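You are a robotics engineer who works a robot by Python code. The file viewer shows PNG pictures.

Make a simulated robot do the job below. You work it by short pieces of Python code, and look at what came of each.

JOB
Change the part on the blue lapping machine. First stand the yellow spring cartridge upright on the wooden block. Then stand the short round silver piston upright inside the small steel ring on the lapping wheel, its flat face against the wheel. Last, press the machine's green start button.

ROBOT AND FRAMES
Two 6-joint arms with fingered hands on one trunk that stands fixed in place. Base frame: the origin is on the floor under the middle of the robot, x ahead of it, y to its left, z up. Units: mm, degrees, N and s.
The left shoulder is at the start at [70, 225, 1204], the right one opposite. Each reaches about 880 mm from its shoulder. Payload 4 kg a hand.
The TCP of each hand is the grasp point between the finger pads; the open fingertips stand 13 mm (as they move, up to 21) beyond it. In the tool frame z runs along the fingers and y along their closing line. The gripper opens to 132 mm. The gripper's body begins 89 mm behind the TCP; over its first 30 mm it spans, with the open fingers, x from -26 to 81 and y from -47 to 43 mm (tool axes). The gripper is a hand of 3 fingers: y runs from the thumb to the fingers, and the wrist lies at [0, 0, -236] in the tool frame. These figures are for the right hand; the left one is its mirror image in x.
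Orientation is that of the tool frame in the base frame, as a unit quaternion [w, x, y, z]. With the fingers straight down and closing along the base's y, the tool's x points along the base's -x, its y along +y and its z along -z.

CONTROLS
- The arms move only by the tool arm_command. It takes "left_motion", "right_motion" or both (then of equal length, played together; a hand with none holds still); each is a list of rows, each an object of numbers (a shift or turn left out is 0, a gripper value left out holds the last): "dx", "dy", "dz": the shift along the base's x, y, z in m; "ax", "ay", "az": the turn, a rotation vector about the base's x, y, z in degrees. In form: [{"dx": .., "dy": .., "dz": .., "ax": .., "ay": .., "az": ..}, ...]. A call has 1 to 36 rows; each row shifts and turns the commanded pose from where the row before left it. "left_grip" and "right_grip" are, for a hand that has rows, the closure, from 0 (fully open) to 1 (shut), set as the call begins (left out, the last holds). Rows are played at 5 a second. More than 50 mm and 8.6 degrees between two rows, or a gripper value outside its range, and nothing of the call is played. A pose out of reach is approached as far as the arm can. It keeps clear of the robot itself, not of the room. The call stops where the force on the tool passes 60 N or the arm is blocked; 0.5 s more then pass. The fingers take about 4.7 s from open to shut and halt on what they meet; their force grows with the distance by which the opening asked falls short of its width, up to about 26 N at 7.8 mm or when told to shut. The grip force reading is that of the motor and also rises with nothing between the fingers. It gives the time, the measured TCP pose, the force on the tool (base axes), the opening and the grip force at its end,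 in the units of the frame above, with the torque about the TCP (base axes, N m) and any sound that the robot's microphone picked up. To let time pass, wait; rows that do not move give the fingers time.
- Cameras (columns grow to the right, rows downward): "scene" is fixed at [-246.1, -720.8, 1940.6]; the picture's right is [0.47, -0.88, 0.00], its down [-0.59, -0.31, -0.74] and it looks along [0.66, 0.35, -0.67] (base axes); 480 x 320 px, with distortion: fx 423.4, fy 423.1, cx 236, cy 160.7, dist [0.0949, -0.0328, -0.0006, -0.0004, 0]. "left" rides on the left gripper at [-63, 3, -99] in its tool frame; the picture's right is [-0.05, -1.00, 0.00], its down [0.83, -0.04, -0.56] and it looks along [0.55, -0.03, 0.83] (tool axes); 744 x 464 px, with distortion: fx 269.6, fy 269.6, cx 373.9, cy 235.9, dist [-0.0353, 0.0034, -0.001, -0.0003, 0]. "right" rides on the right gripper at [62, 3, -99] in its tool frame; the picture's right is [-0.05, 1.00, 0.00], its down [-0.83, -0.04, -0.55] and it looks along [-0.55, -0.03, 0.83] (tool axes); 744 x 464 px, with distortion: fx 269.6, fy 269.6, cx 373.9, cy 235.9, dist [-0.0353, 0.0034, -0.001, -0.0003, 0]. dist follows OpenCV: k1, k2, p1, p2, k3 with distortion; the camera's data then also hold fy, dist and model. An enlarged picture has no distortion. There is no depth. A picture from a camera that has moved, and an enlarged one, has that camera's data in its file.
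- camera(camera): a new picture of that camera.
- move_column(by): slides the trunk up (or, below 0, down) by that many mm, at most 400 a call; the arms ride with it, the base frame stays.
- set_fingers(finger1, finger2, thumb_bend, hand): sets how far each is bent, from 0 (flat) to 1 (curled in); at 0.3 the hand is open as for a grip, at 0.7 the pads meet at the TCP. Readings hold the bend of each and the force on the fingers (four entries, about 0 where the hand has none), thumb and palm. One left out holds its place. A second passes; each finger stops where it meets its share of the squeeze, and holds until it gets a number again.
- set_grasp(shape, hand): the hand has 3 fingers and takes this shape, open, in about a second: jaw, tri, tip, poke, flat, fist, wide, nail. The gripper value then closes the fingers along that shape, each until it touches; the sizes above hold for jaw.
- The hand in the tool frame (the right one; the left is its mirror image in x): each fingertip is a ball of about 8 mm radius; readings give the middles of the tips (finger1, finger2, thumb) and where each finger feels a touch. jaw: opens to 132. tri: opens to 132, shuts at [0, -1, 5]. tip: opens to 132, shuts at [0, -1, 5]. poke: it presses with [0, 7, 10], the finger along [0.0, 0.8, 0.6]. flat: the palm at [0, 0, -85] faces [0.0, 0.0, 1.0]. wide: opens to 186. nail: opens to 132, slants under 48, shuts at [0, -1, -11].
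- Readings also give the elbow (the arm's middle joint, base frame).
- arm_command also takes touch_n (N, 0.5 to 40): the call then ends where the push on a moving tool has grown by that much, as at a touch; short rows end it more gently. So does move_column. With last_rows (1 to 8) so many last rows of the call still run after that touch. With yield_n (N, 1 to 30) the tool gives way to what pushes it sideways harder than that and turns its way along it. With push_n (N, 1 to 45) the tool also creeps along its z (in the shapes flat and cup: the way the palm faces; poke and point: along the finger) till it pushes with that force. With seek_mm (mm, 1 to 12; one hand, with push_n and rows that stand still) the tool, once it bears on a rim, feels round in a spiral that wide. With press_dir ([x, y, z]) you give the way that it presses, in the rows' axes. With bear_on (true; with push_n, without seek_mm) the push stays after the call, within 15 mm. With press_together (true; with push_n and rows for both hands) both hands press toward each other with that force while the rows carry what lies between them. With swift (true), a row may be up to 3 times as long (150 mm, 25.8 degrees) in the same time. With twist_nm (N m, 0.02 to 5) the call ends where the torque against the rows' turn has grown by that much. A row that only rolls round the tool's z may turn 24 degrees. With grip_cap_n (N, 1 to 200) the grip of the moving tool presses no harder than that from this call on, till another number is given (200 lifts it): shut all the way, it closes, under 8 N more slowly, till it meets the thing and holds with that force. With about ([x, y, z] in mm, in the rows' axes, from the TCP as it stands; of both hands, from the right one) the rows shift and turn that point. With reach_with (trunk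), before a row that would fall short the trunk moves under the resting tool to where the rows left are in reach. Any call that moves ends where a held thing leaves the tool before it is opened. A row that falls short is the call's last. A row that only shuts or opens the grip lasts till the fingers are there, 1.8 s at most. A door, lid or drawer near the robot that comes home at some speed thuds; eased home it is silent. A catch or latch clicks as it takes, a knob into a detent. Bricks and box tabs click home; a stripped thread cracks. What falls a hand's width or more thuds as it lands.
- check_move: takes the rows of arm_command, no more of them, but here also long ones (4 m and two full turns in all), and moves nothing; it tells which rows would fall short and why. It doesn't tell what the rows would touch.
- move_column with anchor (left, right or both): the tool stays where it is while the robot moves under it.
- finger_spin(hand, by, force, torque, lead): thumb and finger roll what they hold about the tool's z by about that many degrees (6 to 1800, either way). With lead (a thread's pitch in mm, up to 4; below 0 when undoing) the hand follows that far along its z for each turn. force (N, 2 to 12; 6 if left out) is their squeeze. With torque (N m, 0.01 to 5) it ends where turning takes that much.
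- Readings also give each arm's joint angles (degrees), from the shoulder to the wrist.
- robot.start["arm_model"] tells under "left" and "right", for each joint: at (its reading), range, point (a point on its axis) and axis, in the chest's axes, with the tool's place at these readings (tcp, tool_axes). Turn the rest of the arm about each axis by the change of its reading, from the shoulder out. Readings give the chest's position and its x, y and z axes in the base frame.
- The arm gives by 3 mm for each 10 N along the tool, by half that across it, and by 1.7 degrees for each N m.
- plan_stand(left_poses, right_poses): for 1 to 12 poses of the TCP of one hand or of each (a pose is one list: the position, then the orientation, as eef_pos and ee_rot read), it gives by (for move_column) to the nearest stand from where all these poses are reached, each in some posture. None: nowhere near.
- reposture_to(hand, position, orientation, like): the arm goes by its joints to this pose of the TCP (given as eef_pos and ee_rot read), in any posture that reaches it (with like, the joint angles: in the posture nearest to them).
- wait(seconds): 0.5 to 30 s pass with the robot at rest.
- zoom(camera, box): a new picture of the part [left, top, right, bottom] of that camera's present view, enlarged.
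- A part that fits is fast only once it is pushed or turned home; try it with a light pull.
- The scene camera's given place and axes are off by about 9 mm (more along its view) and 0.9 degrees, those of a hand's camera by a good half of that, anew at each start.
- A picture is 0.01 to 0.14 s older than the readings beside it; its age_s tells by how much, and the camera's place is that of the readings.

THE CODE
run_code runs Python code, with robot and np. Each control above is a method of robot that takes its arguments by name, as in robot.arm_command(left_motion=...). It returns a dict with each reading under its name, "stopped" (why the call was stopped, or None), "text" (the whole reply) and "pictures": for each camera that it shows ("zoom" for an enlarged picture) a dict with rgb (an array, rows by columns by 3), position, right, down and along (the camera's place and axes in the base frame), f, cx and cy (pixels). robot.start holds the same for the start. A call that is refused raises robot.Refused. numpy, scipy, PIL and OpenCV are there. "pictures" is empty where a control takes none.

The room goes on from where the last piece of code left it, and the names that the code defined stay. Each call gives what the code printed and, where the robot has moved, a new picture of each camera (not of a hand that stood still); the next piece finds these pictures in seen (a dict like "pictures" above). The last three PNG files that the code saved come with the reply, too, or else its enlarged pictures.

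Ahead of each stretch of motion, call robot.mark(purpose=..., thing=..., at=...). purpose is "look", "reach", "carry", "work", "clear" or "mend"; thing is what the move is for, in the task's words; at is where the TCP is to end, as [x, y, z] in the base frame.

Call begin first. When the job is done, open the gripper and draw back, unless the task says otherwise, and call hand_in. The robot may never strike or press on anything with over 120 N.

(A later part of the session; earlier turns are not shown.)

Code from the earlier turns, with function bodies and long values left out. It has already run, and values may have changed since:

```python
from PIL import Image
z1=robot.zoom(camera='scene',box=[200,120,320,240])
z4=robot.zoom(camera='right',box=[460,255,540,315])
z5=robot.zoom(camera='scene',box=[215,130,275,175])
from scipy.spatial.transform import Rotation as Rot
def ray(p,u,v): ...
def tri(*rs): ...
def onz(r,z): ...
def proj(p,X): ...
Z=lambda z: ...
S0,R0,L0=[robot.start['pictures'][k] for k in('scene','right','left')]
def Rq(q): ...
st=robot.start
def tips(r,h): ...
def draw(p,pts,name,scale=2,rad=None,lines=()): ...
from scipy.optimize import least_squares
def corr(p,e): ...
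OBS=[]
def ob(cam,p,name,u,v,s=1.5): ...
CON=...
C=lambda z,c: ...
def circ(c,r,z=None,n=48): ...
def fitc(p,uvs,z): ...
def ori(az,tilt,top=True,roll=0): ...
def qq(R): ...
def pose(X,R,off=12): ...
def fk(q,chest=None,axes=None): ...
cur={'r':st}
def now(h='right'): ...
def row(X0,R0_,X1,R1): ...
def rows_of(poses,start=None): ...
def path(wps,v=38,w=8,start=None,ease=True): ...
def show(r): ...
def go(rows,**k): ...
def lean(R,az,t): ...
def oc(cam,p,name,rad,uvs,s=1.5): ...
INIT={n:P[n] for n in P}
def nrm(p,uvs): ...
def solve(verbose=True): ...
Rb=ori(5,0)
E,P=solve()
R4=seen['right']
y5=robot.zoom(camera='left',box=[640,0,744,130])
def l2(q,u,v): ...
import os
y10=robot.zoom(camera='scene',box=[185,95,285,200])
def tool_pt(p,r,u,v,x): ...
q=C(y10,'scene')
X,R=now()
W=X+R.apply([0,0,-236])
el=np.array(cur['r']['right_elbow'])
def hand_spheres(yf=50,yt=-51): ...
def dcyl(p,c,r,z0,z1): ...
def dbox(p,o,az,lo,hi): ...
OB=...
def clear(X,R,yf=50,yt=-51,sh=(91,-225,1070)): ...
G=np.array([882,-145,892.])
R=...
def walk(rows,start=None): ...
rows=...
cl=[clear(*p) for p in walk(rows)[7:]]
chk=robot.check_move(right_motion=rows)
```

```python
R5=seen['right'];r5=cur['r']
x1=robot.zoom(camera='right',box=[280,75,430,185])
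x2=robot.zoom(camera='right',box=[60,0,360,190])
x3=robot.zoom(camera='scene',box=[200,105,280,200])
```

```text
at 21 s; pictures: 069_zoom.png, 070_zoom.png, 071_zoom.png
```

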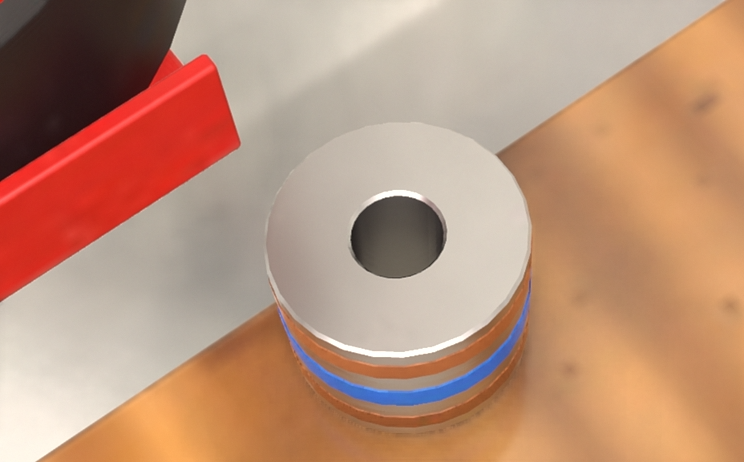

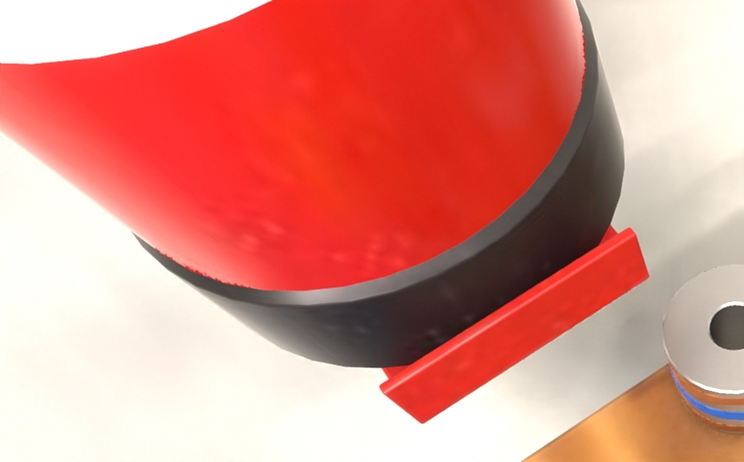

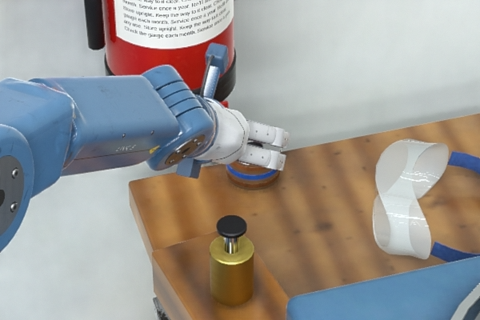

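```python
OBS[:]=[o for o in OBS if o[2]!='piston']
oc('scene',Z(z5),'piston','rp',[(176,132),(291,132),(233,170),(215,98)],1)
oc('right',Z(z4),'piston','rp',[(291,270),(476,232),(400,182),(360,320)],1)
oc('right',Z(x1),'piston','rp',[(265,245),(532,232),(400,122),(400,358),(305,324),(492,325),(303,159),(493,152)],1)
oc('scene',Z(z5),'pbot','rp',[(233,221),(200,214),(266,214)],1.5)
oc('right',Z(x1),'pbot','rp',[(402,430),(345,417),(465,414)],2)
oc('right',Z(z4),'pbot','rp',[(360,116),(300,134),(263,172)],2)
INIT.update({n:P[n] for n in P});INIT['pbot']=P['piston']-[0,0,38]
CON.append(lambda P:(P['piston'][:2]-P['pbot'][:2])/.2);CON.append(lambda P:(P['pbot'][2]-P['bNRb'][2])/1.)
ob('scene',Z(z5),'lipT',180,37);ob('right',Z(z4),'lipT',556,359,2);ob('right',Z(x1),'lipT',214,61)
ob('scene',Z(z5),'lipB',180,68);ob('right',Z(z4),'lipB',529,313);ob('right',Z(x1),'lipB',241,147)
CON.append(lambda P:(P['lipT'][:2]-P['lipB'][:2])/.5)
ob('right',R5,'bFL',401,288,1);ob('right',R5,'bNL',305,388,1)
ob('right',R4,'bNL',194,151,1);ob('left',Z(y5),'bNL',356,58,2);ob('left',Z(y5),'bNR',526,449,2)
CON.append(lambda P:(P['bNR'][2]-P['wc'][2]-(968.2-1078.1))/1.)
E,P=solve()
q=C(x2,'right')
print('lip other end',onz(ray(q,422,423),P['lipB'][2]))
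for z in (985,995,1005): print('boot top',z,fitc(q,[(132,233),(190,283),(290,305),(400,291),(500,235),(570,160),(597,70)],z))
for z in (950,955): print('boot bottom',z,fitc(q,[(300,354),(345,366),(380,367),(612,225),(623,180)],z))
print('hose end',tri(ray(C(x3,'scene'),97,46),ray(corr(R5,E['right']),15,55)))
```

```text
scene [  8.31   4.15 -11.08   0.89  -0.77  -0.19]
right [ 1.09  1.35  0.26 -0.1  -0.25 -0.78]
left [-0.25 -5.48  3.77 -0.31  0.82  0.01]
R,phi 182.2 135.1 cost 76.7 282 {'rb': 21.7, 'rc': 15.1, 'ri': 43.1, 'ro': 51.6, 'rp': 31.4}
bFL [ 734.3 -201.3  920.8] [0.6 0.6 1. ]
bNL [ 655.7 -143.7  920.9] [0.5 0.5 0.9]
bNR [ 561.9 -271.2  921. ] [0.6 0.7 0.9]
bNRb [ 562.2 -270.5  864. ] [0.8 0.8 1.5]
btop [ 559.9 -609.1 1089.8] [0.3 0.3 0.8]
cap [ 559.8 -609.3 1120.8] [0.3 0.3 0.6]
green [ 528.3 -374.   942.8] [0.7 0.7 1.4]
lipB [ 858.5 -123.9  952.3] [1.9 1.  2.4]
lipT [ 858.6 -124.   972.7] [1.9 1.  2.2]
pbot [ 878.8 -145.4  864.3] [1.  0.4 1.4]
piston [ 878.8 -145.5  900.7] [1.  0.4 1.4]
red [ 485.6 -416.6  943. ] [0.8 0.7 1.4]
ring [ 540.6 -612.2 1051.3] [0.3 0.3 0.8]
wc [ 615.  -686.3 1032.1] [0.4 0.4 0.8]
  resid right bNL [2.9 1.2]
  resid scene sp7 [-2.8 -0.3]
  resid right sp5 [-0.1 -1.8]
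  resid right a0 [-2.  -3.7]
  resid right a2 [-2.5 -4.6]
lip other end [796.4 -60.9 952.3]
boot top 985 (array([888.9, -31. ,  76.6]), np.float64(0.5))
boot top 995 (array([877.2, -42.3,  71.2]), np.float64(0.5))
boot top 1005 (array([865.4, -53.7,  65.7]), np.float64(0.5))
boot bottom 950 (array([891.9, -28.7,  77.4]), np.float64(0.3))
boot bottom 955 (array([886.9, -33.6,  75. ]), np.float64(0.3))
hose end (array([ 816.9,   18.3, 1027.9]), [0.8, 0.8])
at 21 s; pictures: none, as the robot has not moved
```

```python
OB['ext']=lambda p:dcyl(p,[883,-37],74,956,1400)
OB['lip']=lambda p:dbox(p,[858.5,-124],45,[0,0,952],[200,89,973])
G=np.array([878.8,-145.5,864.3+28.5])
def ori2(az,t,b=0):
    a=np.radians(az);return Rot.from_rotvec(np.radians(b)*np.array([np.cos(a),np.sin(a),0]))*ori(az,t)
for az in (10,15,20,25):
    for t in (48,50,52):
        R=ori2(az,t,1);s=''
        for off in (0,-22):
            X=G-R.apply([0,off,5]);c=clear(X,R,50+off,-51+off);c2=clear(X,R,37+off,-39+off)
            ok=robot.check_move(right_motion=rows_of([(X-[60,10,-10],R),(X,R)]))['text'].split('\n')[0]
            s+=' | off %d lip %d/%d ext %d cart %d L %d %s'%(off,c['lip'],c2['lip'],c['ext'],c['cart'],c['reach'],'ok' if 'every' in ok else ok[ok.find('short by'):][:17])
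        print(az,t,s)
```

```text
10 48  | off 0 lip 5/5 ext 10 cart 38 L 613 ok | off -22 lip 10/10 ext 18 cart 28 L 616 ok
10 50  | off 0 lip 7/7 ext 12 cart 33 L 608 ok | off -22 lip 12/12 ext 19 cart 22 L 611 ok
10 52  | off 0 lip 8/9 ext 13 cart 27 L 603 ok | off -22 lip 14/14 ext 21 cart 15 L 606 ok
15 48  | off 0 lip 6/7 ext 12 cart 30 L 616 ok | off -22 lip 13/13 ext 21 cart 22 L 621 ok
15 50  | off 0 lip 8/9 ext 14 cart 25 L 611 ok | off -22 lip 15/15 ext 23 cart 17 L 616 ok
15 52  | off 0 lip 10/11 ext 16 cart 18 L 606 ok | off -22 lip 17/17 ext 24 cart 10 L 611 ok
20 48  | off 0 lip 9/11 ext 16 cart 24 L 620 ok | off -22 lip 16/16 ext 25 cart 18 L 628 short by 4.0 mm a
20 50  | off 0 lip 11/12 ext 18 cart 19 L 615 ok | off -22 lip 18/18 ext 26 cart 14 L 623 ok
20 52  | off 0 lip 13/14 ext 19 cart 12 L 611 ok | off -22 lip 20/20 ext 28 cart 8 L 618 ok
25 48  | off 0 lip 13/14 ext 20 cart 20 L 626 ok | off -22 lip 19/19 ext 28 cart 15 L 636 short by 13.0 mm 
25 50  | off 0 lip 15/16 ext 22 cart 15 L 622 ok | off -22 lip 21/21 ext 30 cart 11 L 631 short by 8.0 mm a
25 52  | off 0 lip 17/18 ext 23 cart 9 L 617 ok | off -22 lip 23/23 ext 32 cart 7 L 627 ok
at 21 s; pictures: scene
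```

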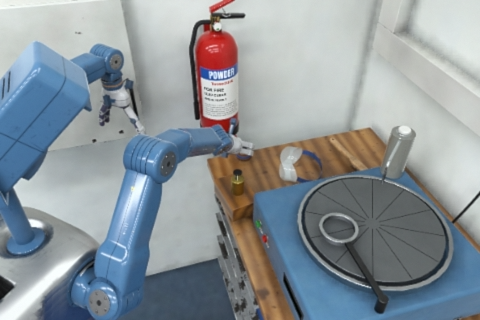

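```python
Rp=ori2(22,49,1);Xp=G-Rp.apply([0,-.5,5])
pre=Xp+Rp.apply([0,0,-42])+[0,0,-2]
rows=path([([800,-176,963],ori2(19,48,1)),(pre,Rp)],v=24,w=5)
rows2=path([(Xp,Rp)],v=6,start=(pre,Rp),ease=False)
for p in walk(rows+rows2): print(p[0].round(),clear(*p))
chk=robot.check_move(right_motion=rows+rows2);print(chk['text'])
cl=[clear(*p) for p in walk(rows)]
if 'every row' in chk['text'] and min(min(c['cart'],c['lip'],c['ext']) for c in cl)>=14:
    r=go(rows)
```

```text
[ 762. -180. 1004.] {'ext': 75, 'lip': 73, 'cart': 35, 'block': 73, 'bench': 119, 'mach': 126, 'reach': 507}
[ 776. -179.  988.] {'ext': 65, 'lip': 60, 'cart': 27, 'block': 69, 'bench': 102, 'mach': 122, 'reach': 521}
[ 791. -177.  972.] {'ext': 54, 'lip': 49, 'cart': 25, 'block': 72, 'bench': 86, 'mach': 113, 'reach': 536}
[ 807. -175.  957.] {'ext': 43, 'lip': 38, 'cart': 34, 'block': 62, 'bench': 71, 'mach': 102, 'reach': 552}
[ 822. -170.  942.] {'ext': 33, 'lip': 27, 'cart': 33, 'block': 47, 'bench': 56, 'mach': 98, 'reach': 567}
[ 838. -164.  928.] {'ext': 28, 'lip': 22, 'cart': 30, 'block': 34, 'bench': 43, 'mach': 99, 'reach': 583}
[ 846. -160.  922.] {'ext': 24, 'lip': 18, 'cart': 25, 'block': 30, 'bench': 36, 'mach': 97, 'reach': 591}
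[ 850. -158.  918.] {'ext': 24, 'lip': 18, 'cart': 24, 'block': 29, 'bench': 32, 'mach': 96, 'reach': 595}
[ 855. -156.  914.] {'ext': 24, 'lip': 18, 'cart': 23, 'block': 29, 'bench': 29, 'mach': 96, 'reach': 599}
[ 859. -154.  911.] {'ext': 24, 'lip': 18, 'cart': 23, 'block': 30, 'bench': 25, 'mach': 94, 'reach': 603}
[ 863. -153.  907.] {'ext': 22, 'lip': 16, 'cart': 23, 'block': 30, 'bench': 21, 'mach': 93, 'reach': 607}
[ 867. -151.  903.] {'ext': 20, 'lip': 14, 'cart': 23, 'block': 30, 'bench': 18, 'mach': 91, 'reach': 612}
[ 871. -149.  900.] {'ext': 19, 'lip': 12, 'cart': 23, 'block': 30, 'bench': 14, 'mach': 90, 'reach': 616}
[ 876. -147.  896.] {'ext': 18, 'lip': 12, 'cart': 20, 'block': 32, 'bench': 10, 'mach': 89, 'reach': 620}
every row is in reach
right fingertips at the last pose, as now bent (base frame): [[906.0, -189.0, 902.0], [892.0, -195.0, 883.0], [859.0, -99.0, 895.0]]
stopped None
time_s: 23.4
right_eef_pos: [844.6, -160.5, 923.2]
right_ee_rot: [-0.087, 0.895, 0.17, 0.404]
right_force: [0.4, 0.1, -1.0]
right_torque: [0.02, 0.0, 0.01]
right_opening: 83.9
right_grip_force: 0.0
right_shape: jaw
right_bend: [0.44, 0.45, 0.45]
right_finger forces: [0.0, 0.1, 0.0, 0.0, 0.1, 0.1]
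right_fingertips: [[12.5, 50.1, 6.3], [-12.7, 49.6, 5.7], [0.0, -51.1, 3.8]]
right_joint angles: [120.4, 0.5, 0.0, 57.0, 48.1, -23.3, 29.8]
right_elbow: [363.9, -227.5, 1209.4]
right joints allow a turn about the tool's z of: [130.0, -200.0]
trunk travel left (down, up): [-603.0, 237.0]
chest position: [20.1, -0.2, 1070.2]
chest axes: [[0.9998, 0.0, -0.019], [0.0, 1.0, 0.0], [0.019, 0.0, 0.9998]]
at 23 s; pictures: scene, right
```

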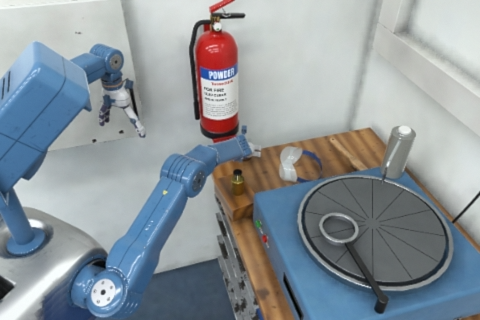

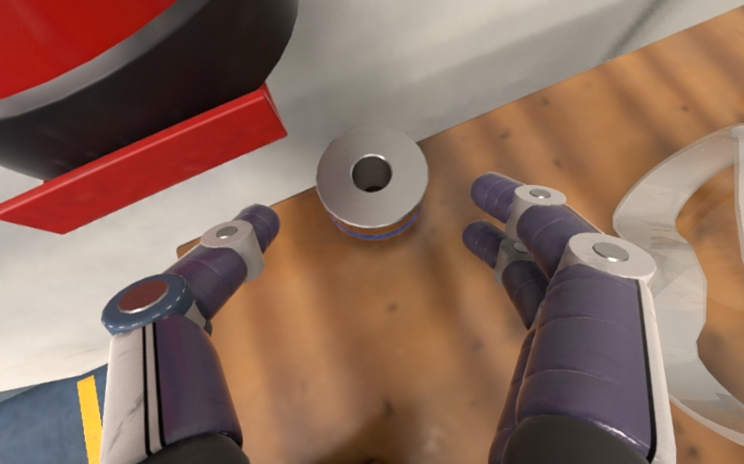

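```python
R6=seen['right'];r6=cur['r']
x4=robot.zoom(camera='right',box=[240,70,490,250])
x5=robot.zoom(camera='scene',box=[195,110,285,200])
draw(C(x4,'right'),[P['lipB'],P['lipT']],'a.png',scale=1.5,lines=[circ(P['piston'],P['rp']),circ(P['pbot'],P['rp'])])
Image.fromarray(Z(x4)['rgb'].astype(np.uint8)).save('b.png');Image.fromarray(Z(x5)['rgb'].astype(np.uint8)).resize((960,640)).save('c.png')
```

```text
at 23 s; pictures: a.png, b.png, c.png
```

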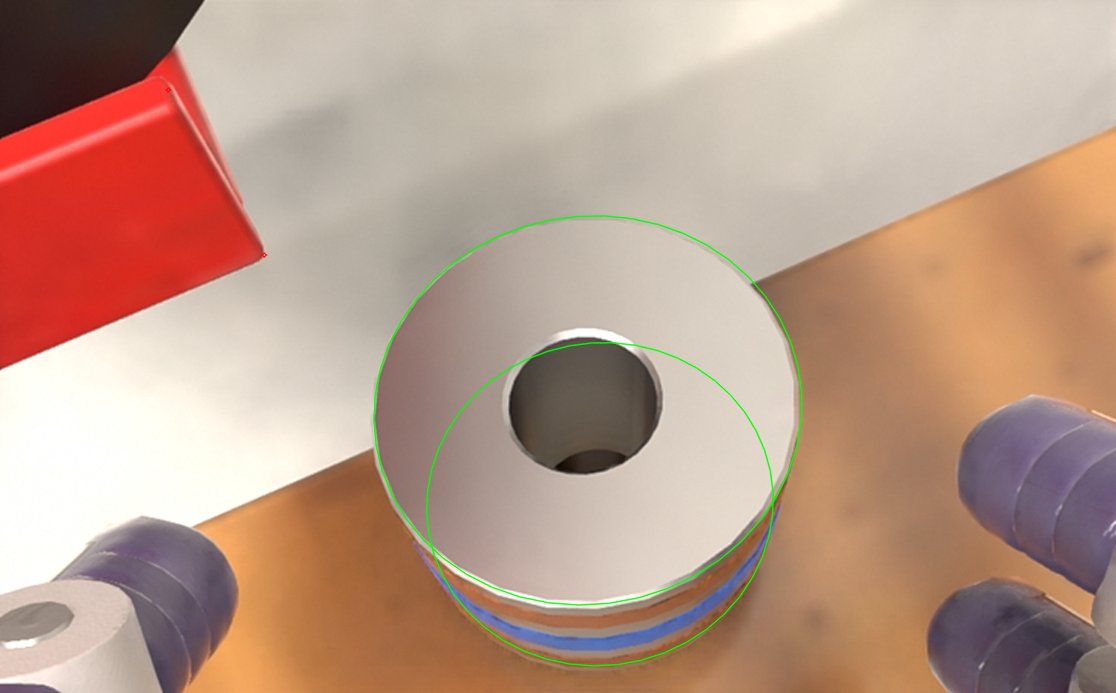

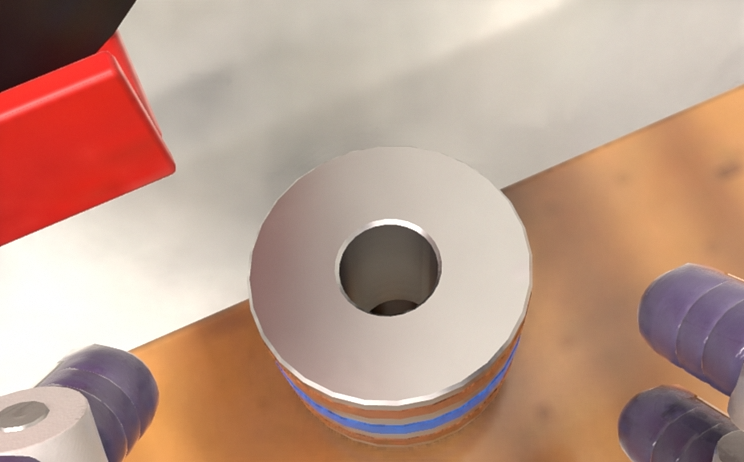

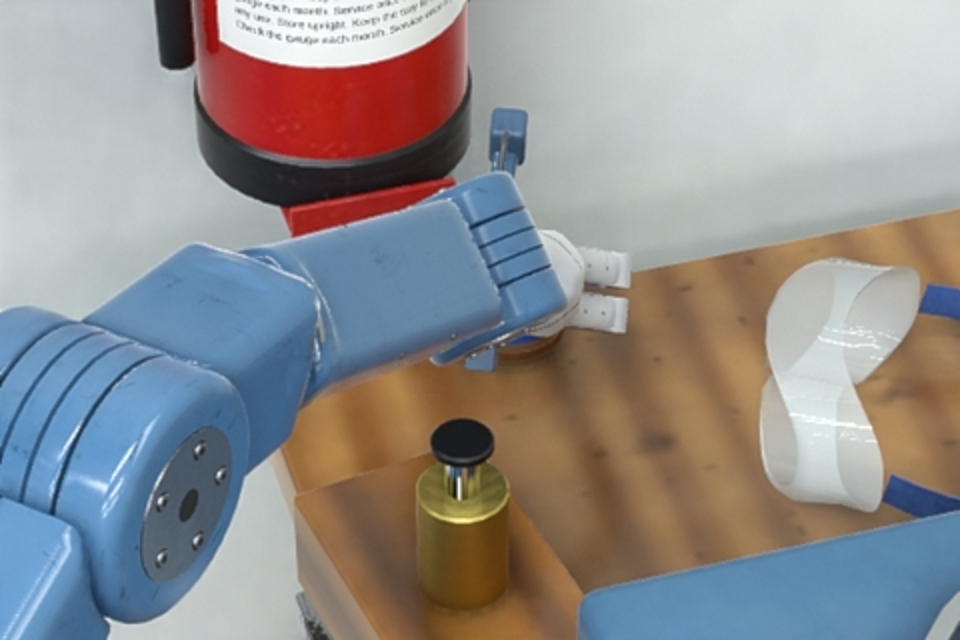

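```python
q=C(x4,'right')
for z in (864,868,872,876): print(z,np.linalg.norm(onz(ray(q,396,300),z)[:2]-P['piston'][:2]).round(1))
print('bore',fitc(q,[(339,270),(439,265),(390,224),(390,316)],899.7))
G=np.array([878.4,-145.4,892.5]);Xp=G-Rp.apply([0,-.5,5])
r=go(path([(Xp,Rp)],v=5,ease=False),touch_n=6)
print(Xp,[t.round(1) for t in tips(r,'right')])
```

```text
864 9.4
868 7.5
872 5.6
876 3.7
bore (array([ 878.5, -145.4,   11.2]), np.float64(0.1))
stopped None
time_s: 25.9
right_eef_pos: [877.5, -146.4, 896.6]
right_ee_rot: [-0.088, 0.894, 0.172, 0.405]
right_force: [0.1, 0.3, 0.7]
right_torque: [-0.01, 0.02, -0.04]
right_opening: 83.9
right_grip_force: 0.1
right_shape: jaw
right_bend: [0.44, 0.45, 0.45]
right_finger forces: [0.1, 0.0, 0.0, 0.0, 0.1, 0.0]
right_fingertips: [[12.5, 50.1, 6.3], [-12.7, 49.6, 5.7], [0.0, -51.1, 3.8]]
right_joint angles: [108.9, -0.8, 0.0, 39.0, 39.0, -27.5, 40.7]
right_elbow: [386.8, -222.0, 1147.7]
right joints allow a turn about the tool's z of: [120.0, -230.0]
trunk travel left (down, up): [-603.0, 237.0]
chest position: [20.2, -0.2, 1070.2]
chest axes: [[0.9998, 0.0, -0.019], [0.0, 1.0, 0.0], [0.019, 0.0, 0.9998]]
[ 875.10994795 -147.33019763  895.77106934] [array([ 908.5, -187.9,  901. ]), array([ 892.4, -193.6,  882.4]), array([860.8, -98. , 895. ])]
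at 26 s; pictures: scene, right
```

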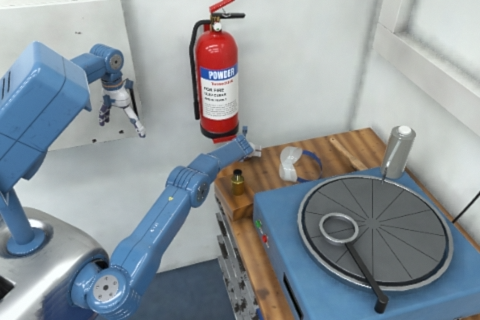

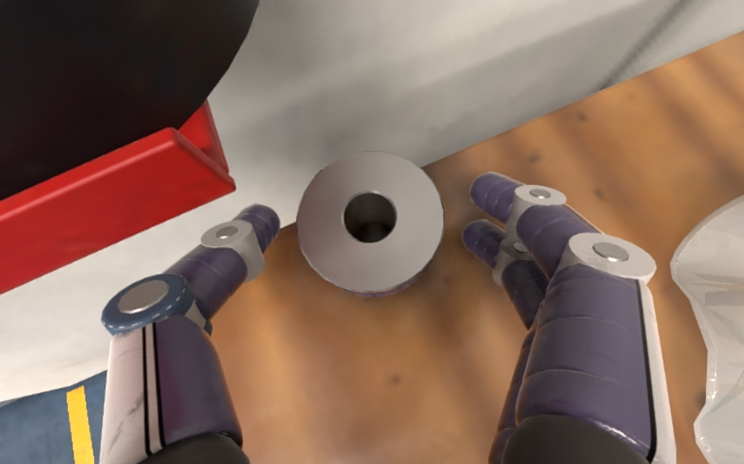

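```python
R7=seen['right']
r=go([dict(dx=-.002,dy=-.0008,dz=-.0013)]+[{}]*4,right_grip=1.0)
print([t.round(1) for t in tips(r,'right')])
X,R=now();print([(X+R.apply(t)).round(1) for t in r['right_touch'] if t])
x6=robot.zoom(camera='right',box=[230,130,510,320]);r7=r
draw(C(x6,'right'),tips(r,'right'),'a.png',scale=1.5,rad=8,lines=[circ(P['piston'],P['rp'])])
```

```text
stopped None
time_s: 27.3
right_eef_pos: [876.2, -148.6, 894.6]
right_ee_rot: [-0.088, 0.894, 0.172, 0.405]
right_force: [-0.8, -1.7, -0.1]
right_mean force: [0.02, -0.23, -0.12]
right_torque: [0.0, 0.02, 0.0]
right_opening: 65.9
right_grip_force: 2.8
right_shape: jaw
right_bend: [0.53, 0.53, 0.46]
right_finger forces: [0.7, 1.1, 0.1, 0.1, 0.0, 0.0]
right_fingertips: [[12.0, 34.3, 6.0], [-11.9, 34.8, 5.9], [-0.2, -49.0, 3.9]]
right_touch: [[10.9, 28.2, 3.6], [-10.3, 28.6, 6.8], -]
right_joint angles: [109.4, -0.7, 0.0, 40.3, 40.0, -26.9, 39.5]
right_elbow: [386.0, -221.5, 1150.3]
right joints allow a turn about the tool's z of: [120.0, -220.0]
trunk travel left (down, up): [-603.0, 237.0]
chest position: [20.4, -0.4, 1070.2]
chest axes: [[0.9998, 0.0, -0.0193], [0.0, 1.0, 0.0002], [0.0193, -0.0002, 0.9998]]
[array([ 900.7, -175.7,  899.1]), array([ 886.2, -181.9,  881.1]), array([ 860.2, -102.1,  892.8])]
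[array([ 896.1, -171.1,  899.9]), array([ 885.4, -175.5,  881.9])]
at 28 s; pictures: scene, right, a.png
```

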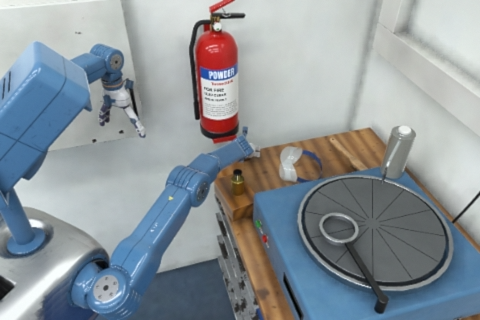

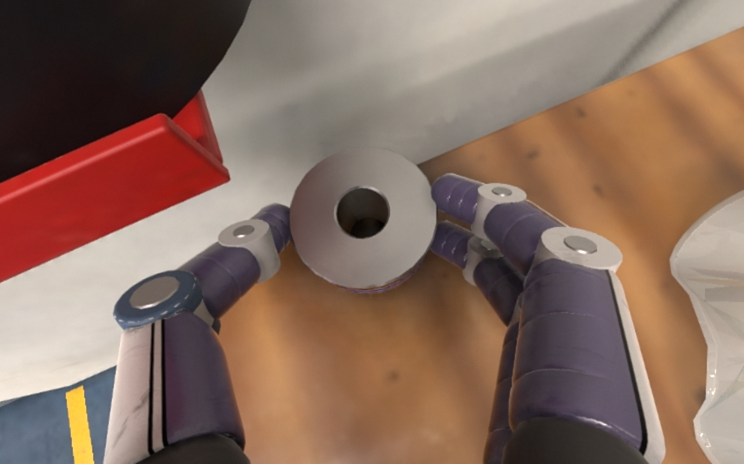

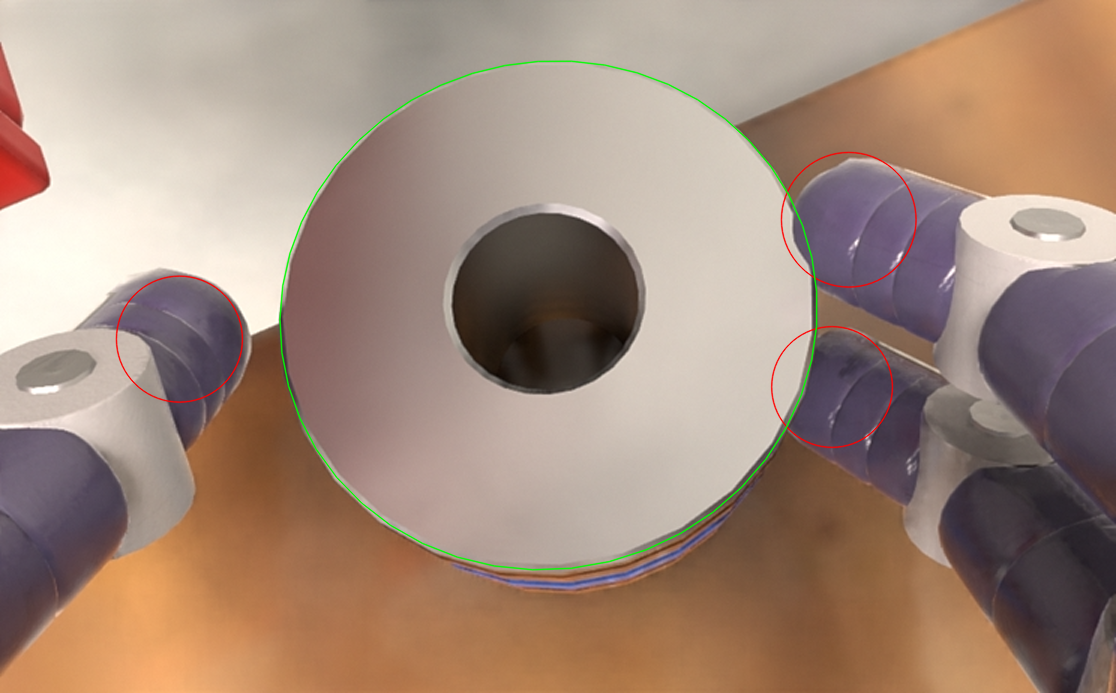

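```python
r=robot.wait(seconds=0.6);cur['r']=r;show(r)
print([t.round(1) for t in tips(r,'right')])
x7=robot.zoom(camera='right',box=[230,130,510,320]);r8=r
draw(C(x7,'right'),tips(r,'right'),'a.png',scale=1.5,rad=8,lines=[circ(P['piston'],P['rp'])])
```

```text
stopped None
time_s: 28.2
right_eef_pos: [875.3, -147.2, 894.2]
right_ee_rot: [-0.087, 0.894, 0.172, 0.405]
right_force: [0.7, -1.4, -0.2]
right_mean force: [0.28, -1.27, 0.11]
right_torque: [-0.09, 0.0, 0.02]
right_opening: 53.8
right_grip_force: 26.0
right_shape: jaw
right_bend: [0.56, 0.56, 0.51]
right_finger forces: [12.7, 13.5, 0.0, 0.0, 23.8, 0.0]
right_fingertips: [[11.4, 31.5, 5.3], [-11.6, 31.6, 4.8], [0.6, -40.0, 4.0]]
right_touch: [[11.0, 26.5, 4.0], [-10.5, 25.7, 5.9], [0.7, -34.9, 5.3]]
right_joint angles: [109.4, -0.7, 0.0, 40.4, 39.8, -26.9, 39.6]
right_elbow: [386.0, -221.5, 1150.3]
trunk travel left (down, up): [-603.0, 237.0]
chest position: [20.6, -0.4, 1070.2]
chest axes: [[0.9998, 0.0, -0.0194], [0.0, 1.0, 0.0002], [0.0194, -0.0002, 0.9998]]
[array([ 897.9, -172.1,  898.8]), array([ 883.5, -177.8,  881.8]), array([ 863.3, -108.8,  892.7])]
at 28 s; pictures: scene, right, a.png
```

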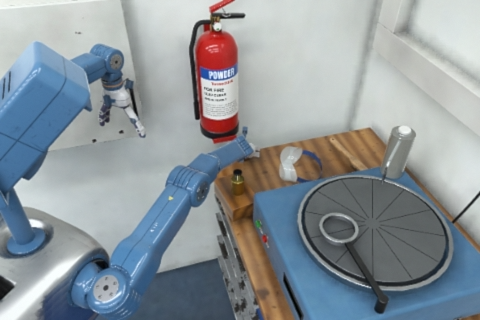

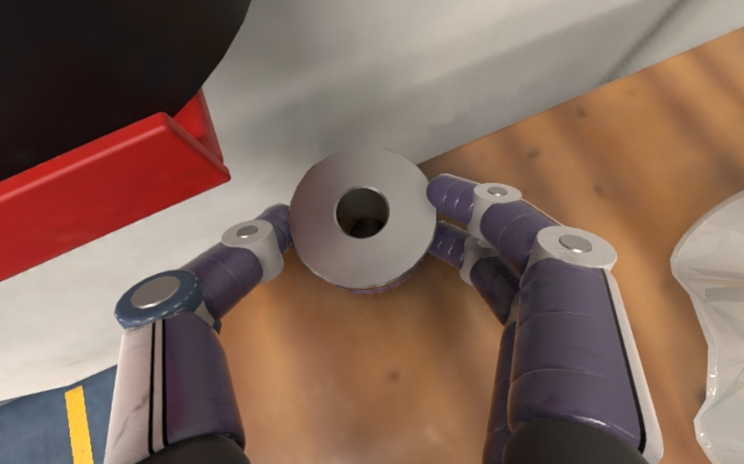

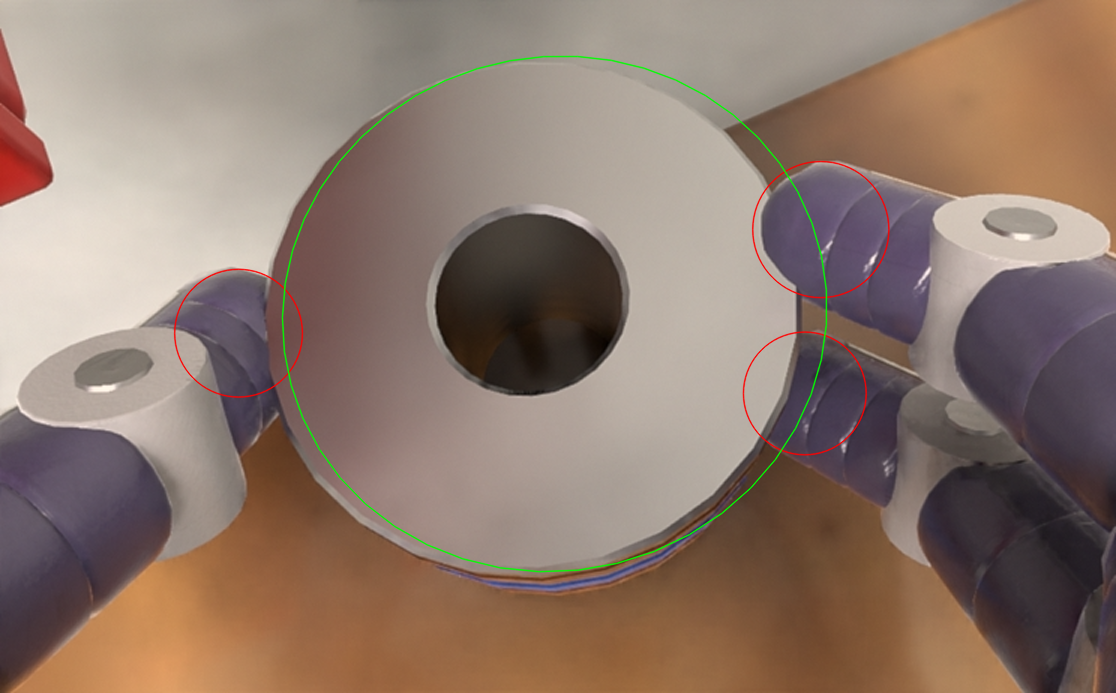

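```python
X,R=now();Xg,Rg=X.copy(),R
rows=path([(X+[-2,-1.5,5],Rp),(X+Rp.apply([0,0,-42])+[0,0,2],Rp),([805,-178,972],ori2(19,49,1))],v=20,w=5)
rows=[dict(dx=-.001,dy=-.0005,dz=.003)]+rows
for p in walk(rows): print(p[0].round(),clear(*p,32,-40))
chk=robot.check_move(right_motion=rows);print(chk['text'])
cl=[clear(*p,32,-40) for p in walk(rows)]
if 'every row' in chk['text'] and min(min(c['cart'],c['lip'],c['ext']) for c in cl)>=9:
    robot.mark(purpose='carry',thing='short round silver piston',at=[540,-606,1062])
    r=go(rows)
    x8=robot.zoom(camera='right',box=[230,130,510,320])
    x9=robot.zoom(camera='scene',box=[205,115,295,200])
```

```text
[ 874. -148.  897.] {'ext': 20, 'lip': 13, 'cart': 21, 'block': 31, 'bench': 12, 'mach': 90, 'reach': 619}
[ 871. -150.  905.] {'ext': 18, 'lip': 12, 'cart': 27, 'block': 33, 'bench': 19, 'mach': 92, 'reach': 615}
[ 858. -155.  917.] {'ext': 23, 'lip': 16, 'cart': 27, 'block': 33, 'bench': 31, 'mach': 98, 'reach': 602}
[ 844. -161.  928.] {'ext': 26, 'lip': 19, 'cart': 31, 'block': 35, 'bench': 43, 'mach': 101, 'reach': 588}
[ 832. -166.  941.] {'ext': 30, 'lip': 23, 'cart': 37, 'block': 45, 'bench': 55, 'mach': 101, 'reach': 576}
[ 820. -171.  954.] {'ext': 37, 'lip': 31, 'cart': 39, 'block': 58, 'bench': 69, 'mach': 103, 'reach': 564}
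[ 809. -176.  968.] {'ext': 47, 'lip': 42, 'cart': 37, 'block': 72, 'bench': 82, 'mach': 108, 'reach': 553}
[ 804. -178.  975.] {'ext': 52, 'lip': 47, 'cart': 33, 'block': 77, 'bench': 90, 'mach': 111, 'reach': 548}
every row is in reach
right fingertips at the last pose, as now bent (base frame): [[825.0, -204.0, 981.0], [810.0, -209.0, 963.0], [793.0, -140.0, 974.0]]
stopped None
time_s: 31.0
right_eef_pos: [803.4, -179.5, 975.6]
right_ee_rot: [-0.076, 0.897, 0.148, 0.411]
right_force: [0.3, 0.0, -8.1]
right_torque: [-0.06, 0.04, 0.02]
right_opening: 53.6
right_grip_force: 26.1
right_shape: jaw
right_bend: [0.56, 0.56, 0.51]
right_finger forces: [12.3, 12.7, 0.0, 0.1, 24.5, 0.1]
right_fingertips: [[11.4, 31.5, 5.3], [-11.6, 31.6, 4.8], [0.6, -41.1, 3.6]]
right_touch: [[11.3, 26.4, 3.7], [-11.0, 25.5, 6.3], [0.5, -34.3, 4.1]]
right_joint angles: [134.5, 1.8, 0.0, 74.2, 52.3, -19.1, 25.3]
right_elbow: [320.2, -237.8, 1274.0]
right joints allow a turn about the tool's z of: [140.0, -200.0]
trunk travel left (down, up): [-603.0, 237.0]
chest position: [21.5, -0.9, 1069.3]
chest axes: [[0.9998, 0.0, -0.0206], [0.0, 1.0, 0.0003], [0.0206, -0.0003, 0.9998]]
at 31 s; pictures: scene, right, 112_zoom.png, 113_zoom.png
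```

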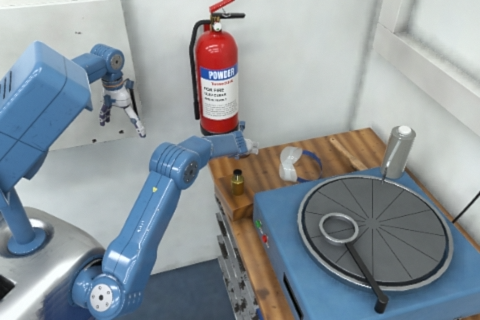

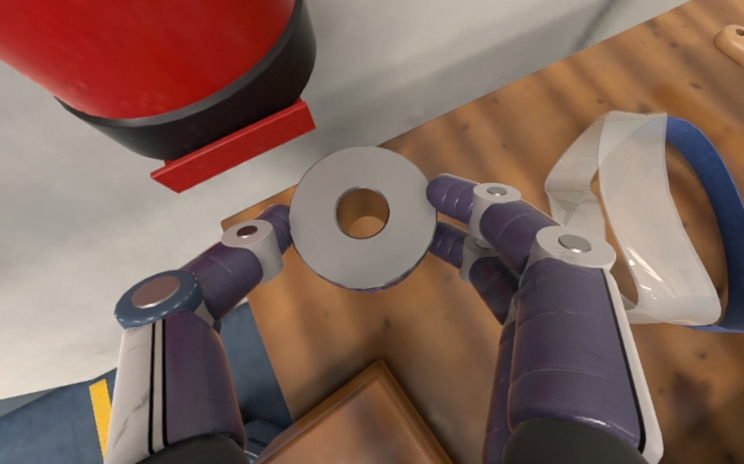

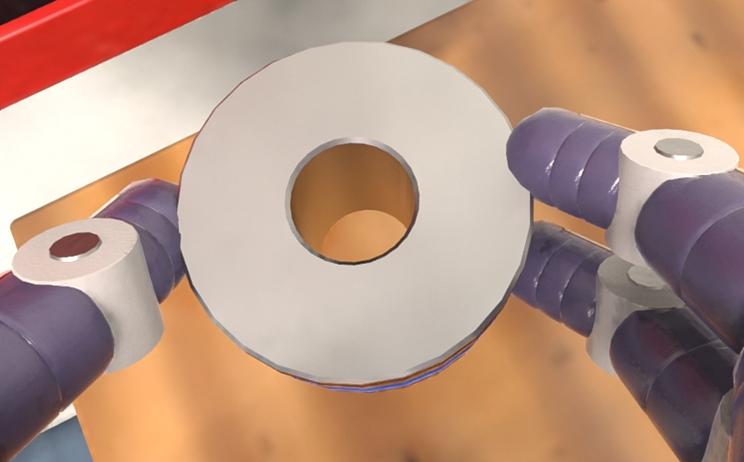

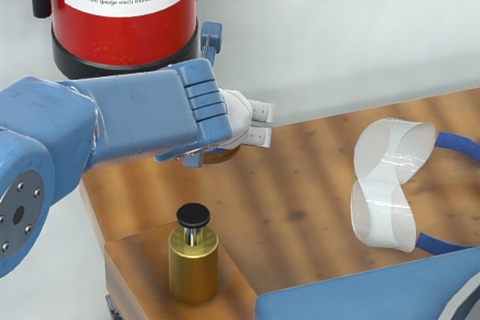

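```python
def fit_piston(q,outer,bore,bot,X0):
    def res(x):
        n=np.array([x[3],x[4],1.]);n/=np.linalg.norm(n);o=[]
        for uvs,dep,rad in ((outer,.8,31.3),(bore,1,11.2),(bot,35.5,11.2)):
            c=x[:3]-dep*n
            for uv in uvs:
                a,d=ray(q,*uv);Xh=a+d*((c-a)@n)/(d@n);o.append(np.linalg.norm(Xh-c)-rad)
        return np.array(o)
    s=least_squares(res,[*X0,0,0]);n=np.array([s.x[3],s.x[4],1.]);return s.x[:3],n/np.linalg.norm(n),np.abs(s.fun).max()
X,R=now()
c,n,e=fit_piston(C(x8,'right'),[(178,215),(360,41),(533,205),(350,387),(235,345),(490,325),(235,90),(470,78)],[(291,205),(414,203),(352,143),(352,262)],[(371,209),(335,222),(322,248),(402,221)],X+[0,0,5])
print(c.round(1),np.degrees(n[:2]).round(1),e)
ct=R.inv().apply(c-X);nt=R.inv().apply(n);print('in tool',ct.round(1),nt.round(3),'at grasp',Rg.inv().apply([0,0,1]).round(3))
for t in cur['r']['right_fingertips']:
    d=np.array(t)-ct;print('tip h',(36.4+d@nt).round(1),'rad',np.linalg.norm(d-(d@nt)*nt).round(1))
A0=np.array(st['chest axes']).T;c0=np.array(st['chest position'])
def fk2(q):
    X,R,p=fk(q);r_=cur['r'];f=lambda v:A0@(v-[0,0,1204])+np.array(r_['chest position'])
    return f(X),Rot.from_matrix(A0)*R,[f(v) for v in p]
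print(fk2(cur['r']['right_joint angles'])[0],X)
def ik(X,R,q0):
    idx=[0,1,3,4,5,6]
    def res(x):
        q=np.zeros(7);q[idx]=x;a,b,_=fk2(q);return np.r_[a-X,5*(b*R.inv()).as_rotvec(degrees=True)]
    s=least_squares(res,np.array(q0)[idx]);q=np.zeros(7);q[idx]=s.x;return q
for az in (-25,-10):
    rows=path([([775,-215,1060],ori2(17,49,1)),([715,-330,1118],ori2(8,49,1)),([600,-520,1125],ori2((8+2*az)/3,49,1)),([540,-606,1100],ori2(az,49,1))],v=36,w=6)
    q=cur['r']['right_joint angles'];print(az)
    for p in walk(rows)+[(np.array([540,-606,1062.]),ori2(az,49,1))]:
        q=ik(*p,q);print(p[0].round(),q.round(),fk2(q)[2][3].round(),clear(*p,32,-40))
```

```text
[ 806.4 -174.6  983.6] [-0.2  0.8] 0.5052011623001622
in tool [ 8.9 -3.7 -1.8] [ 0.759 -0.029 -0.65 ] at grasp [ 0.754 -0.016 -0.657]
tip h 32.7 rad 35.8
tip h 15.5 rad 35.7
tip h 27.7 rad 37.7
[ 804.22359961 -179.49037664  977.95468977] [ 803.4 -179.5  975.6]
-25
[ 799. -184.  994.] [137.   2.   0.  75.  48. -20.  29.] [ 339. -239. 1278.] {'ext': 60, 'lip': 57, 'cart': 36, 'block': 85, 'bench': 109, 'mach': 123, 'reach': 545}
[ 789. -196. 1029.] [141.   4.   0.  76.  40. -22.  37.] [ 322. -247. 1297.] {'ext': 75, 'lip': 86, 'cart': 53, 'block': 106, 'bench': 143, 'mach': 130, 'reach': 541}
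[ 777. -212. 1056.] [145.   6.   0.  78.  34. -24.  42.] [ 305. -258. 1311.] {'ext': 94, 'lip': 117, 'cart': 73, 'block': 128, 'bench': 170, 'mach': 132, 'reach': 537}
[ 765. -232. 1076.] [149.   8.   0.  80.  27. -24.  48.] [ 288. -270. 1323.] {'ext': 117, 'lip': 148, 'cart': 91, 'block': 145, 'bench': 191, 'mach': 132, 'reach': 530}
[ 750. -260. 1095.] [153.  11.   0.  82.  19. -24.  54.] [ 269. -289. 1333.] {'ext': 147, 'lip': 182, 'cart': 108, 'block': 162, 'bench': 209, 'mach': 130, 'reach': 524}
[ 735. -292. 1109.] [156.  15.   0.  84.  10. -25.  60.] [ 250. -311. 1338.] {'ext': 181, 'lip': 216, 'cart': 110, 'block': 178, 'bench': 224, 'mach': 120, 'reach': 517}
[ 718. -324. 1117.] [160.  20.   0.  86.   0. -25.  67.] [ 231. -335. 1340.] {'ext': 215, 'lip': 248, 'cart': 114, 'block': 187, 'bench': 232, 'mach': 109, 'reach': 510}
[ 702. -354. 1120.] [163.  24.   0.  88. -12. -25.  76.] [ 212. -357. 1339.] {'ext': 248, 'lip': 276, 'cart': 120, 'block': 190, 'bench': 234, 'mach': 97, 'reach': 501}
[ 684. -384. 1121.] [167.  28.   0.  91. -25. -26.  87.] [ 193. -380. 1335.] {'ext': 281, 'lip': 306, 'cart': 133, 'block': 193, 'bench': 236, 'mach': 95, 'reach': 492}
[ 666. -415. 1123.] [170.  34.   0.  93. -38. -28.  97.] [ 173. -405. 1327.] {'ext': 314, 'lip': 337, 'cart': 151, 'block': 197, 'bench': 237, 'mach': 96, 'reach': 485}
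[ 647. -446. 1124.] [174.  39.   0.  95. -50. -31. 106.] [ 152. -429. 1314.] {'ext': 348, 'lip': 370, 'cart': 173, 'block': 205, 'bench': 239, 'mach': 98, 'reach': 479}
[ 628. -476. 1125.] [178.  45.   0.  96. -61. -36. 112.] [ 133. -453. 1296.] {'ext': 382, 'lip': 402, 'cart': 197, 'block': 218, 'bench': 239, 'mach': 98, 'reach': 474}
[ 609. -506. 1125.] [183.  51.   0.  97. -70. -42. 117.] [ 115. -476. 1273.] {'ext': 416, 'lip': 435, 'cart': 224, 'block': 235, 'bench': 240, 'mach': 99, 'reach': 471}
[ 590. -536. 1124.] [188.  57.   0.  97. -78. -48. 120.] [ 101. -498. 1245.] {'ext': 449, 'lip': 466, 'cart': 251, 'block': 254, 'bench': 238, 'mach': 97, 'reach': 469}
[ 570. -564. 1117.] [195.  66.   0.  98. -88. -57. 123.] [  90. -522. 1202.] {'ext': 481, 'lip': 495, 'cart': 276, 'block': 272, 'bench': 231, 'mach': 90, 'reach': 465}
[ 550. -592. 1106.] [ 208.   83.    0.   99. -103.  -73.  122.] [ 100. -546. 1119.] {'ext': 512, 'lip': 523, 'cart': 301, 'block': 289, 'bench': 220, 'mach': 79, 'reach': 461}
[ 540. -606. 1100.] [ 214.   90.    0.   98. -110.  -81.  120.] [ 118. -549. 1085.] {'ext': 528, 'lip': 538, 'cart': 313, 'block': 298, 'bench': 215, 'mach': 74, 'reach': 459}
[ 540. -606. 1062.] [ 209.   90.    0.   99. -111.  -78.  122.] [ 119. -549. 1083.] {'ext': 528, 'lip': 529, 'cart': 300, 'block': 276, 'bench': 177, 'mach': 36, 'reach': 445}
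-10
[ 799. -184.  994.] [137.   2.   0.  75.  48. -20.  29.] [ 339. -239. 1278.] {'ext': 60, 'lip': 57, 'cart': 36, 'block': 85, 'bench': 109, 'mach': 123, 'reach': 545}
[ 789. -196. 1029.] [141.   4.   0.  76.  40. -22.  37.] [ 322. -247. 1297.] {'ext': 75, 'lip': 86, 'cart': 53, 'block': 106, 'bench': 143, 'mach': 130, 'reach': 541}
[ 777. -212. 1056.] [145.   6.   0.  78.  34. -24.  42.] [ 305. -258. 1311.] {'ext': 94, 'lip': 117, 'cart': 73, 'block': 128, 'bench': 170, 'mach': 132, 'reach': 537}
[ 765. -232. 1076.] [149.   8.   0.  80.  27. -24.  48.] [ 288. -270. 1323.] {'ext': 117, 'lip': 148, 'cart': 91, 'block': 145, 'bench': 191, 'mach': 132, 'reach': 530}
[ 750. -260. 1095.] [153.  11.   0.  82.  19. -24.  54.] [ 269. -289. 1333.] {'ext': 147, 'lip': 182, 'cart': 108, 'block': 162, 'bench': 209, 'mach': 130, 'reach': 524}
[ 735. -292. 1109.] [156.  15.   0.  84.  10. -25.  60.] [ 250. -311. 1338.] {'ext': 181, 'lip': 216, 'cart': 110, 'block': 178, 'bench': 224, 'mach': 120, 'reach': 517}
[ 718. -324. 1117.] [160.  20.   0.  86.   0. -25.  67.] [ 231. -335. 1340.] {'ext': 215, 'lip': 248, 'cart': 114, 'block': 187, 'bench': 232, 'mach': 109, 'reach': 510}
[ 702. -354. 1120.] [163.  24.   0.  88. -10. -26.  73.] [ 213. -360. 1338.] {'ext': 248, 'lip': 277, 'cart': 120, 'block': 190, 'bench': 234, 'mach': 97, 'reach': 503}
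[ 684. -384. 1121.] [166.  30.   0.  90. -20. -27.  80.] [ 193. -386. 1332.] {'ext': 282, 'lip': 307, 'cart': 132, 'block': 193, 'bench': 236, 'mach': 95, 'reach': 496}
[ 666. -415. 1123.] [170.  35.   0.  91. -31. -29.  86.] [ 172. -413. 1321.] {'ext': 317, 'lip': 339, 'cart': 151, 'block': 196, 'bench': 237, 'mach': 96, 'reach': 491}
[ 647. -446. 1124.] [174.  41.   0.  92. -42. -32.  91.] [ 151. -440. 1305.] {'ext': 352, 'lip': 372, 'cart': 174, 'block': 205, 'bench': 239, 'mach': 98, 'reach': 487}
[ 628. -476. 1125.] [179.  48.   0.  93. -51. -37.  96.] [ 131. -466. 1284.] {'ext': 387, 'lip': 404, 'cart': 199, 'block': 218, 'bench': 239, 'mach': 98, 'reach': 485}
[ 609. -506. 1125.] [184.  55.   0.  93. -60. -42.  99.] [ 113. -489. 1257.] {'ext': 421, 'lip': 437, 'cart': 226, 'block': 235, 'bench': 240, 'mach': 99, 'reach': 484}
[ 590. -536. 1124.] [190.  62.   0.  93. -69. -49. 100.] [  98. -511. 1223.] {'ext': 455, 'lip': 469, 'cart': 253, 'block': 254, 'bench': 238, 'mach': 97, 'reach': 484}
[ 570. -564. 1117.] [199.  73.   0.  93. -80. -59. 102.] [  91. -534. 1169.] {'ext': 488, 'lip': 500, 'cart': 279, 'block': 272, 'bench': 231, 'mach': 90, 'reach': 483}
[ 550. -592. 1106.] [216.  90.   0.  92. -97. -77. 100.] [ 117. -549. 1085.] {'ext': 522, 'lip': 530, 'cart': 305, 'block': 290, 'bench': 220, 'mach': 79, 'reach': 482}
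[ 540. -606. 1100.] [216.  90.   0.  90. -97. -78.  99.] [ 117. -549. 1086.] {'ext': 538, 'lip': 544, 'cart': 318, 'block': 300, 'bench': 215, 'mach': 74, 'reach': 482}
[ 540. -606. 1062.] [211.  90.   0.  90. -97. -75.  99.] [ 119. -549. 1083.] {'ext': 538, 'lip': 536, 'cart': 309, 'block': 280, 'bench': 177, 'mach': 36, 'reach': 469}
at 31 s; pictures: none, as the robot has not moved
```

```python
for up in (135,200):
  for az in (-25,-5):
    s0=(X+[0,0,up],R)
    rows=path([([725,-320,max(1122,X[2]+up-10)],ori2(10,49,1)),([600,-520,1122],ori2((10+2*az)/3,49,1)),([540,-606,1100],ori2(az,49,1))],v=36,w=6,start=s0)
    q=cur['r']['right_joint angles'];print(up,az)
    for i,p in enumerate(walk(rows,s0)+[(np.array([540,-606,1062.]),ori2(az,49,1))]):
        q=ik(p[0]-[0,0,up],p[1],q)
        if i%4==0 or i>=len(rows)-1: print(p[0].round(),q.round(),(fk2(q)[2][3]+[0,0,up]).round())
    for p in (([520,-520,1110],ori2(-25,49)),([480,-340,1050],ori2(-30,49)),([485,-315,945],ori2(-30,49)),([530,-345,940],ori2(-30,49))):
        q=ik(np.array(p[0])-[0,0,up],p[1],q);print('   btn',p[0],q.round(),(fk2(q)[2][3]+[0,0,up]).round())
```

```text
135 -25
[ 796. -194. 1112.] [136.   4.   0.  77.  53. -18.  23.] [ 341. -246. 1410.]
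[ 730. -311. 1122.] [148.  21.   0.  93.  32.  -9.  31.] [ 281. -342. 1440.]
[ 660. -427. 1122.] [162.  45.   0. 104. -85. -17. 134.] [ 194. -455. 1409.]
[ 587. -539. 1120.] [ 194.   90.    0.  106. -113.  -62.  127.] [ 122. -549. 1210.]
[ 540. -606. 1100.] [ 193.   90.    0.  100. -116.  -67.  130.] [ 122. -549. 1210.]
[ 540. -606. 1062.] [ 186.   90.    0.  100. -119.  -62.  134.] [ 122. -549. 1206.]
   btn [520, -520, 1110] [ 195.   90.    0.  119. -123.  -79.  147.] [ 122. -549. 1211.]
   btn [480, -340, 1050] [ 198.  159.    0.  148. -185. -122.  118.] [ 207. -340.  923.]
   btn [485, -315, 945] [ 177.  180.    0.  143. -202.  -94.  109.] [ 100. -224.  880.]
   btn [530, -345, 940] [ 183.  166.    0.  134. -192.  -94.  119.] [ 135. -304.  892.]
135 -5
[ 796. -194. 1112.] [136.   4.   0.  77.  53. -18.  23.] [ 341. -246. 1410.]
[ 730. -311. 1122.] [148.  21.   0.  93.  32.  -9.  31.] [ 281. -342. 1440.]
[ 660. -427. 1122.] [163.  48.   0. 101. -62. -16. 103.] [ 188. -468. 1397.]
[ 587. -539. 1120.] [195.  90.   0.  98. -95. -57. 101.] [ 122. -549. 1211.]
[ 540. -606. 1100.] [195.  90.   0.  85. -89. -62.  90.] [ 122. -549. 1211.]
[ 540. -606. 1062.] [188.  90.   0.  85. -88. -55.  89.] [ 122. -549. 1207.]
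   btn [520, -520, 1110] [ 195.   90.    0.  119. -123.  -79.  147.] [ 122. -549. 1211.]
   btn [480, -340, 1050] [ 198.  159.    0.  148. -185. -122.  118.] [ 207. -340.  923.]
   btn [485, -315, 945] [ 177.  180.    0.  143. -202.  -94.  109.] [ 100. -224.  880.]
   btn [530, -345, 940] [ 183.  166.    0.  134. -192.  -94.  119.] [ 135. -304.  892.]
200 -25
[ 795. -194. 1175.] [136.   4.   0.  77.  54. -18.  22.] [ 342. -247. 1474.]
[ 729. -313. 1166.] [146.  21.   0.  94.  46.  -8.  17.] [ 289. -345. 1497.]
[ 660. -427. 1146.] [ 158.   47.    0.  105. -105.  -14.  152.] [ 208. -461. 1459.]
[ 588. -538. 1118.] [ 183.   90.    0.  107. -120.  -53.  133.] [ 122. -549. 1269.]
[ 540. -606. 1100.] [ 181.   90.    0.  101. -123.  -58.  138.] [ 122. -549. 1268.]
[ 540. -606. 1062.] [ 173.   90.    0.  101. -128.  -51.  144.] [ 122. -549. 1264.]
   btn [520, -520, 1110] [ 182.   90.    0.  121. -132.  -71.  155.] [ 122. -549. 1269.]
   btn [480, -340, 1050] [ 149.   19.    0.  146. -149.  -56.  252.] [ 281. -331. 1510.]
   btn [485, -315, 945] [ 123.   -0.    0.  137. -155.  -62.  278.] [ 381. -224. 1415.]
   btn [530, -345, 940] [ 123.   11.    0.  128. -157.  -57.  266.] [ 376. -290. 1412.]
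200 -5
[ 795. -194. 1175.] [136.   4.   0.  77.  54. -18.  22.] [ 342. -247. 1474.]
[ 729. -313. 1166.] [146.  21.   0.  94.  46.  -8.  17.] [ 289. -345. 1497.]
[ 660. -427. 1146.] [158.  50.   0. 102. -76. -11. 116.] [ 201. -474. 1447.]
[ 588. -538. 1118.] [183.  90.   0.  98. -98. -47. 102.] [ 122. -549. 1270.]
[ 540. -606. 1100.] [182.  90.   0.  84. -87. -49.  88.] [ 122. -549. 1269.]
[ 540. -606. 1062.] [174.  90.   0.  84. -86. -40.  87.] [ 122. -549. 1265.]
   btn [520, -520, 1110] [ 182.   90.    0.  121. -132.  -71.  155.] [ 122. -549. 1269.]
   btn [480, -340, 1050] [ 183.  161.    0.  146. -188. -107.  121.] [ 132. -332.  965.]
   btn [485, -315, 945] [ 168.  180.    0.  137. -203.  -80.  115.] [  51. -225.  947.]
   btn [530, -345, 940] [ 176.  169.    0.  128. -195.  -81.  122.] [  93. -290.  951.]
at 31 s; pictures: none, as the robot has not moved
```

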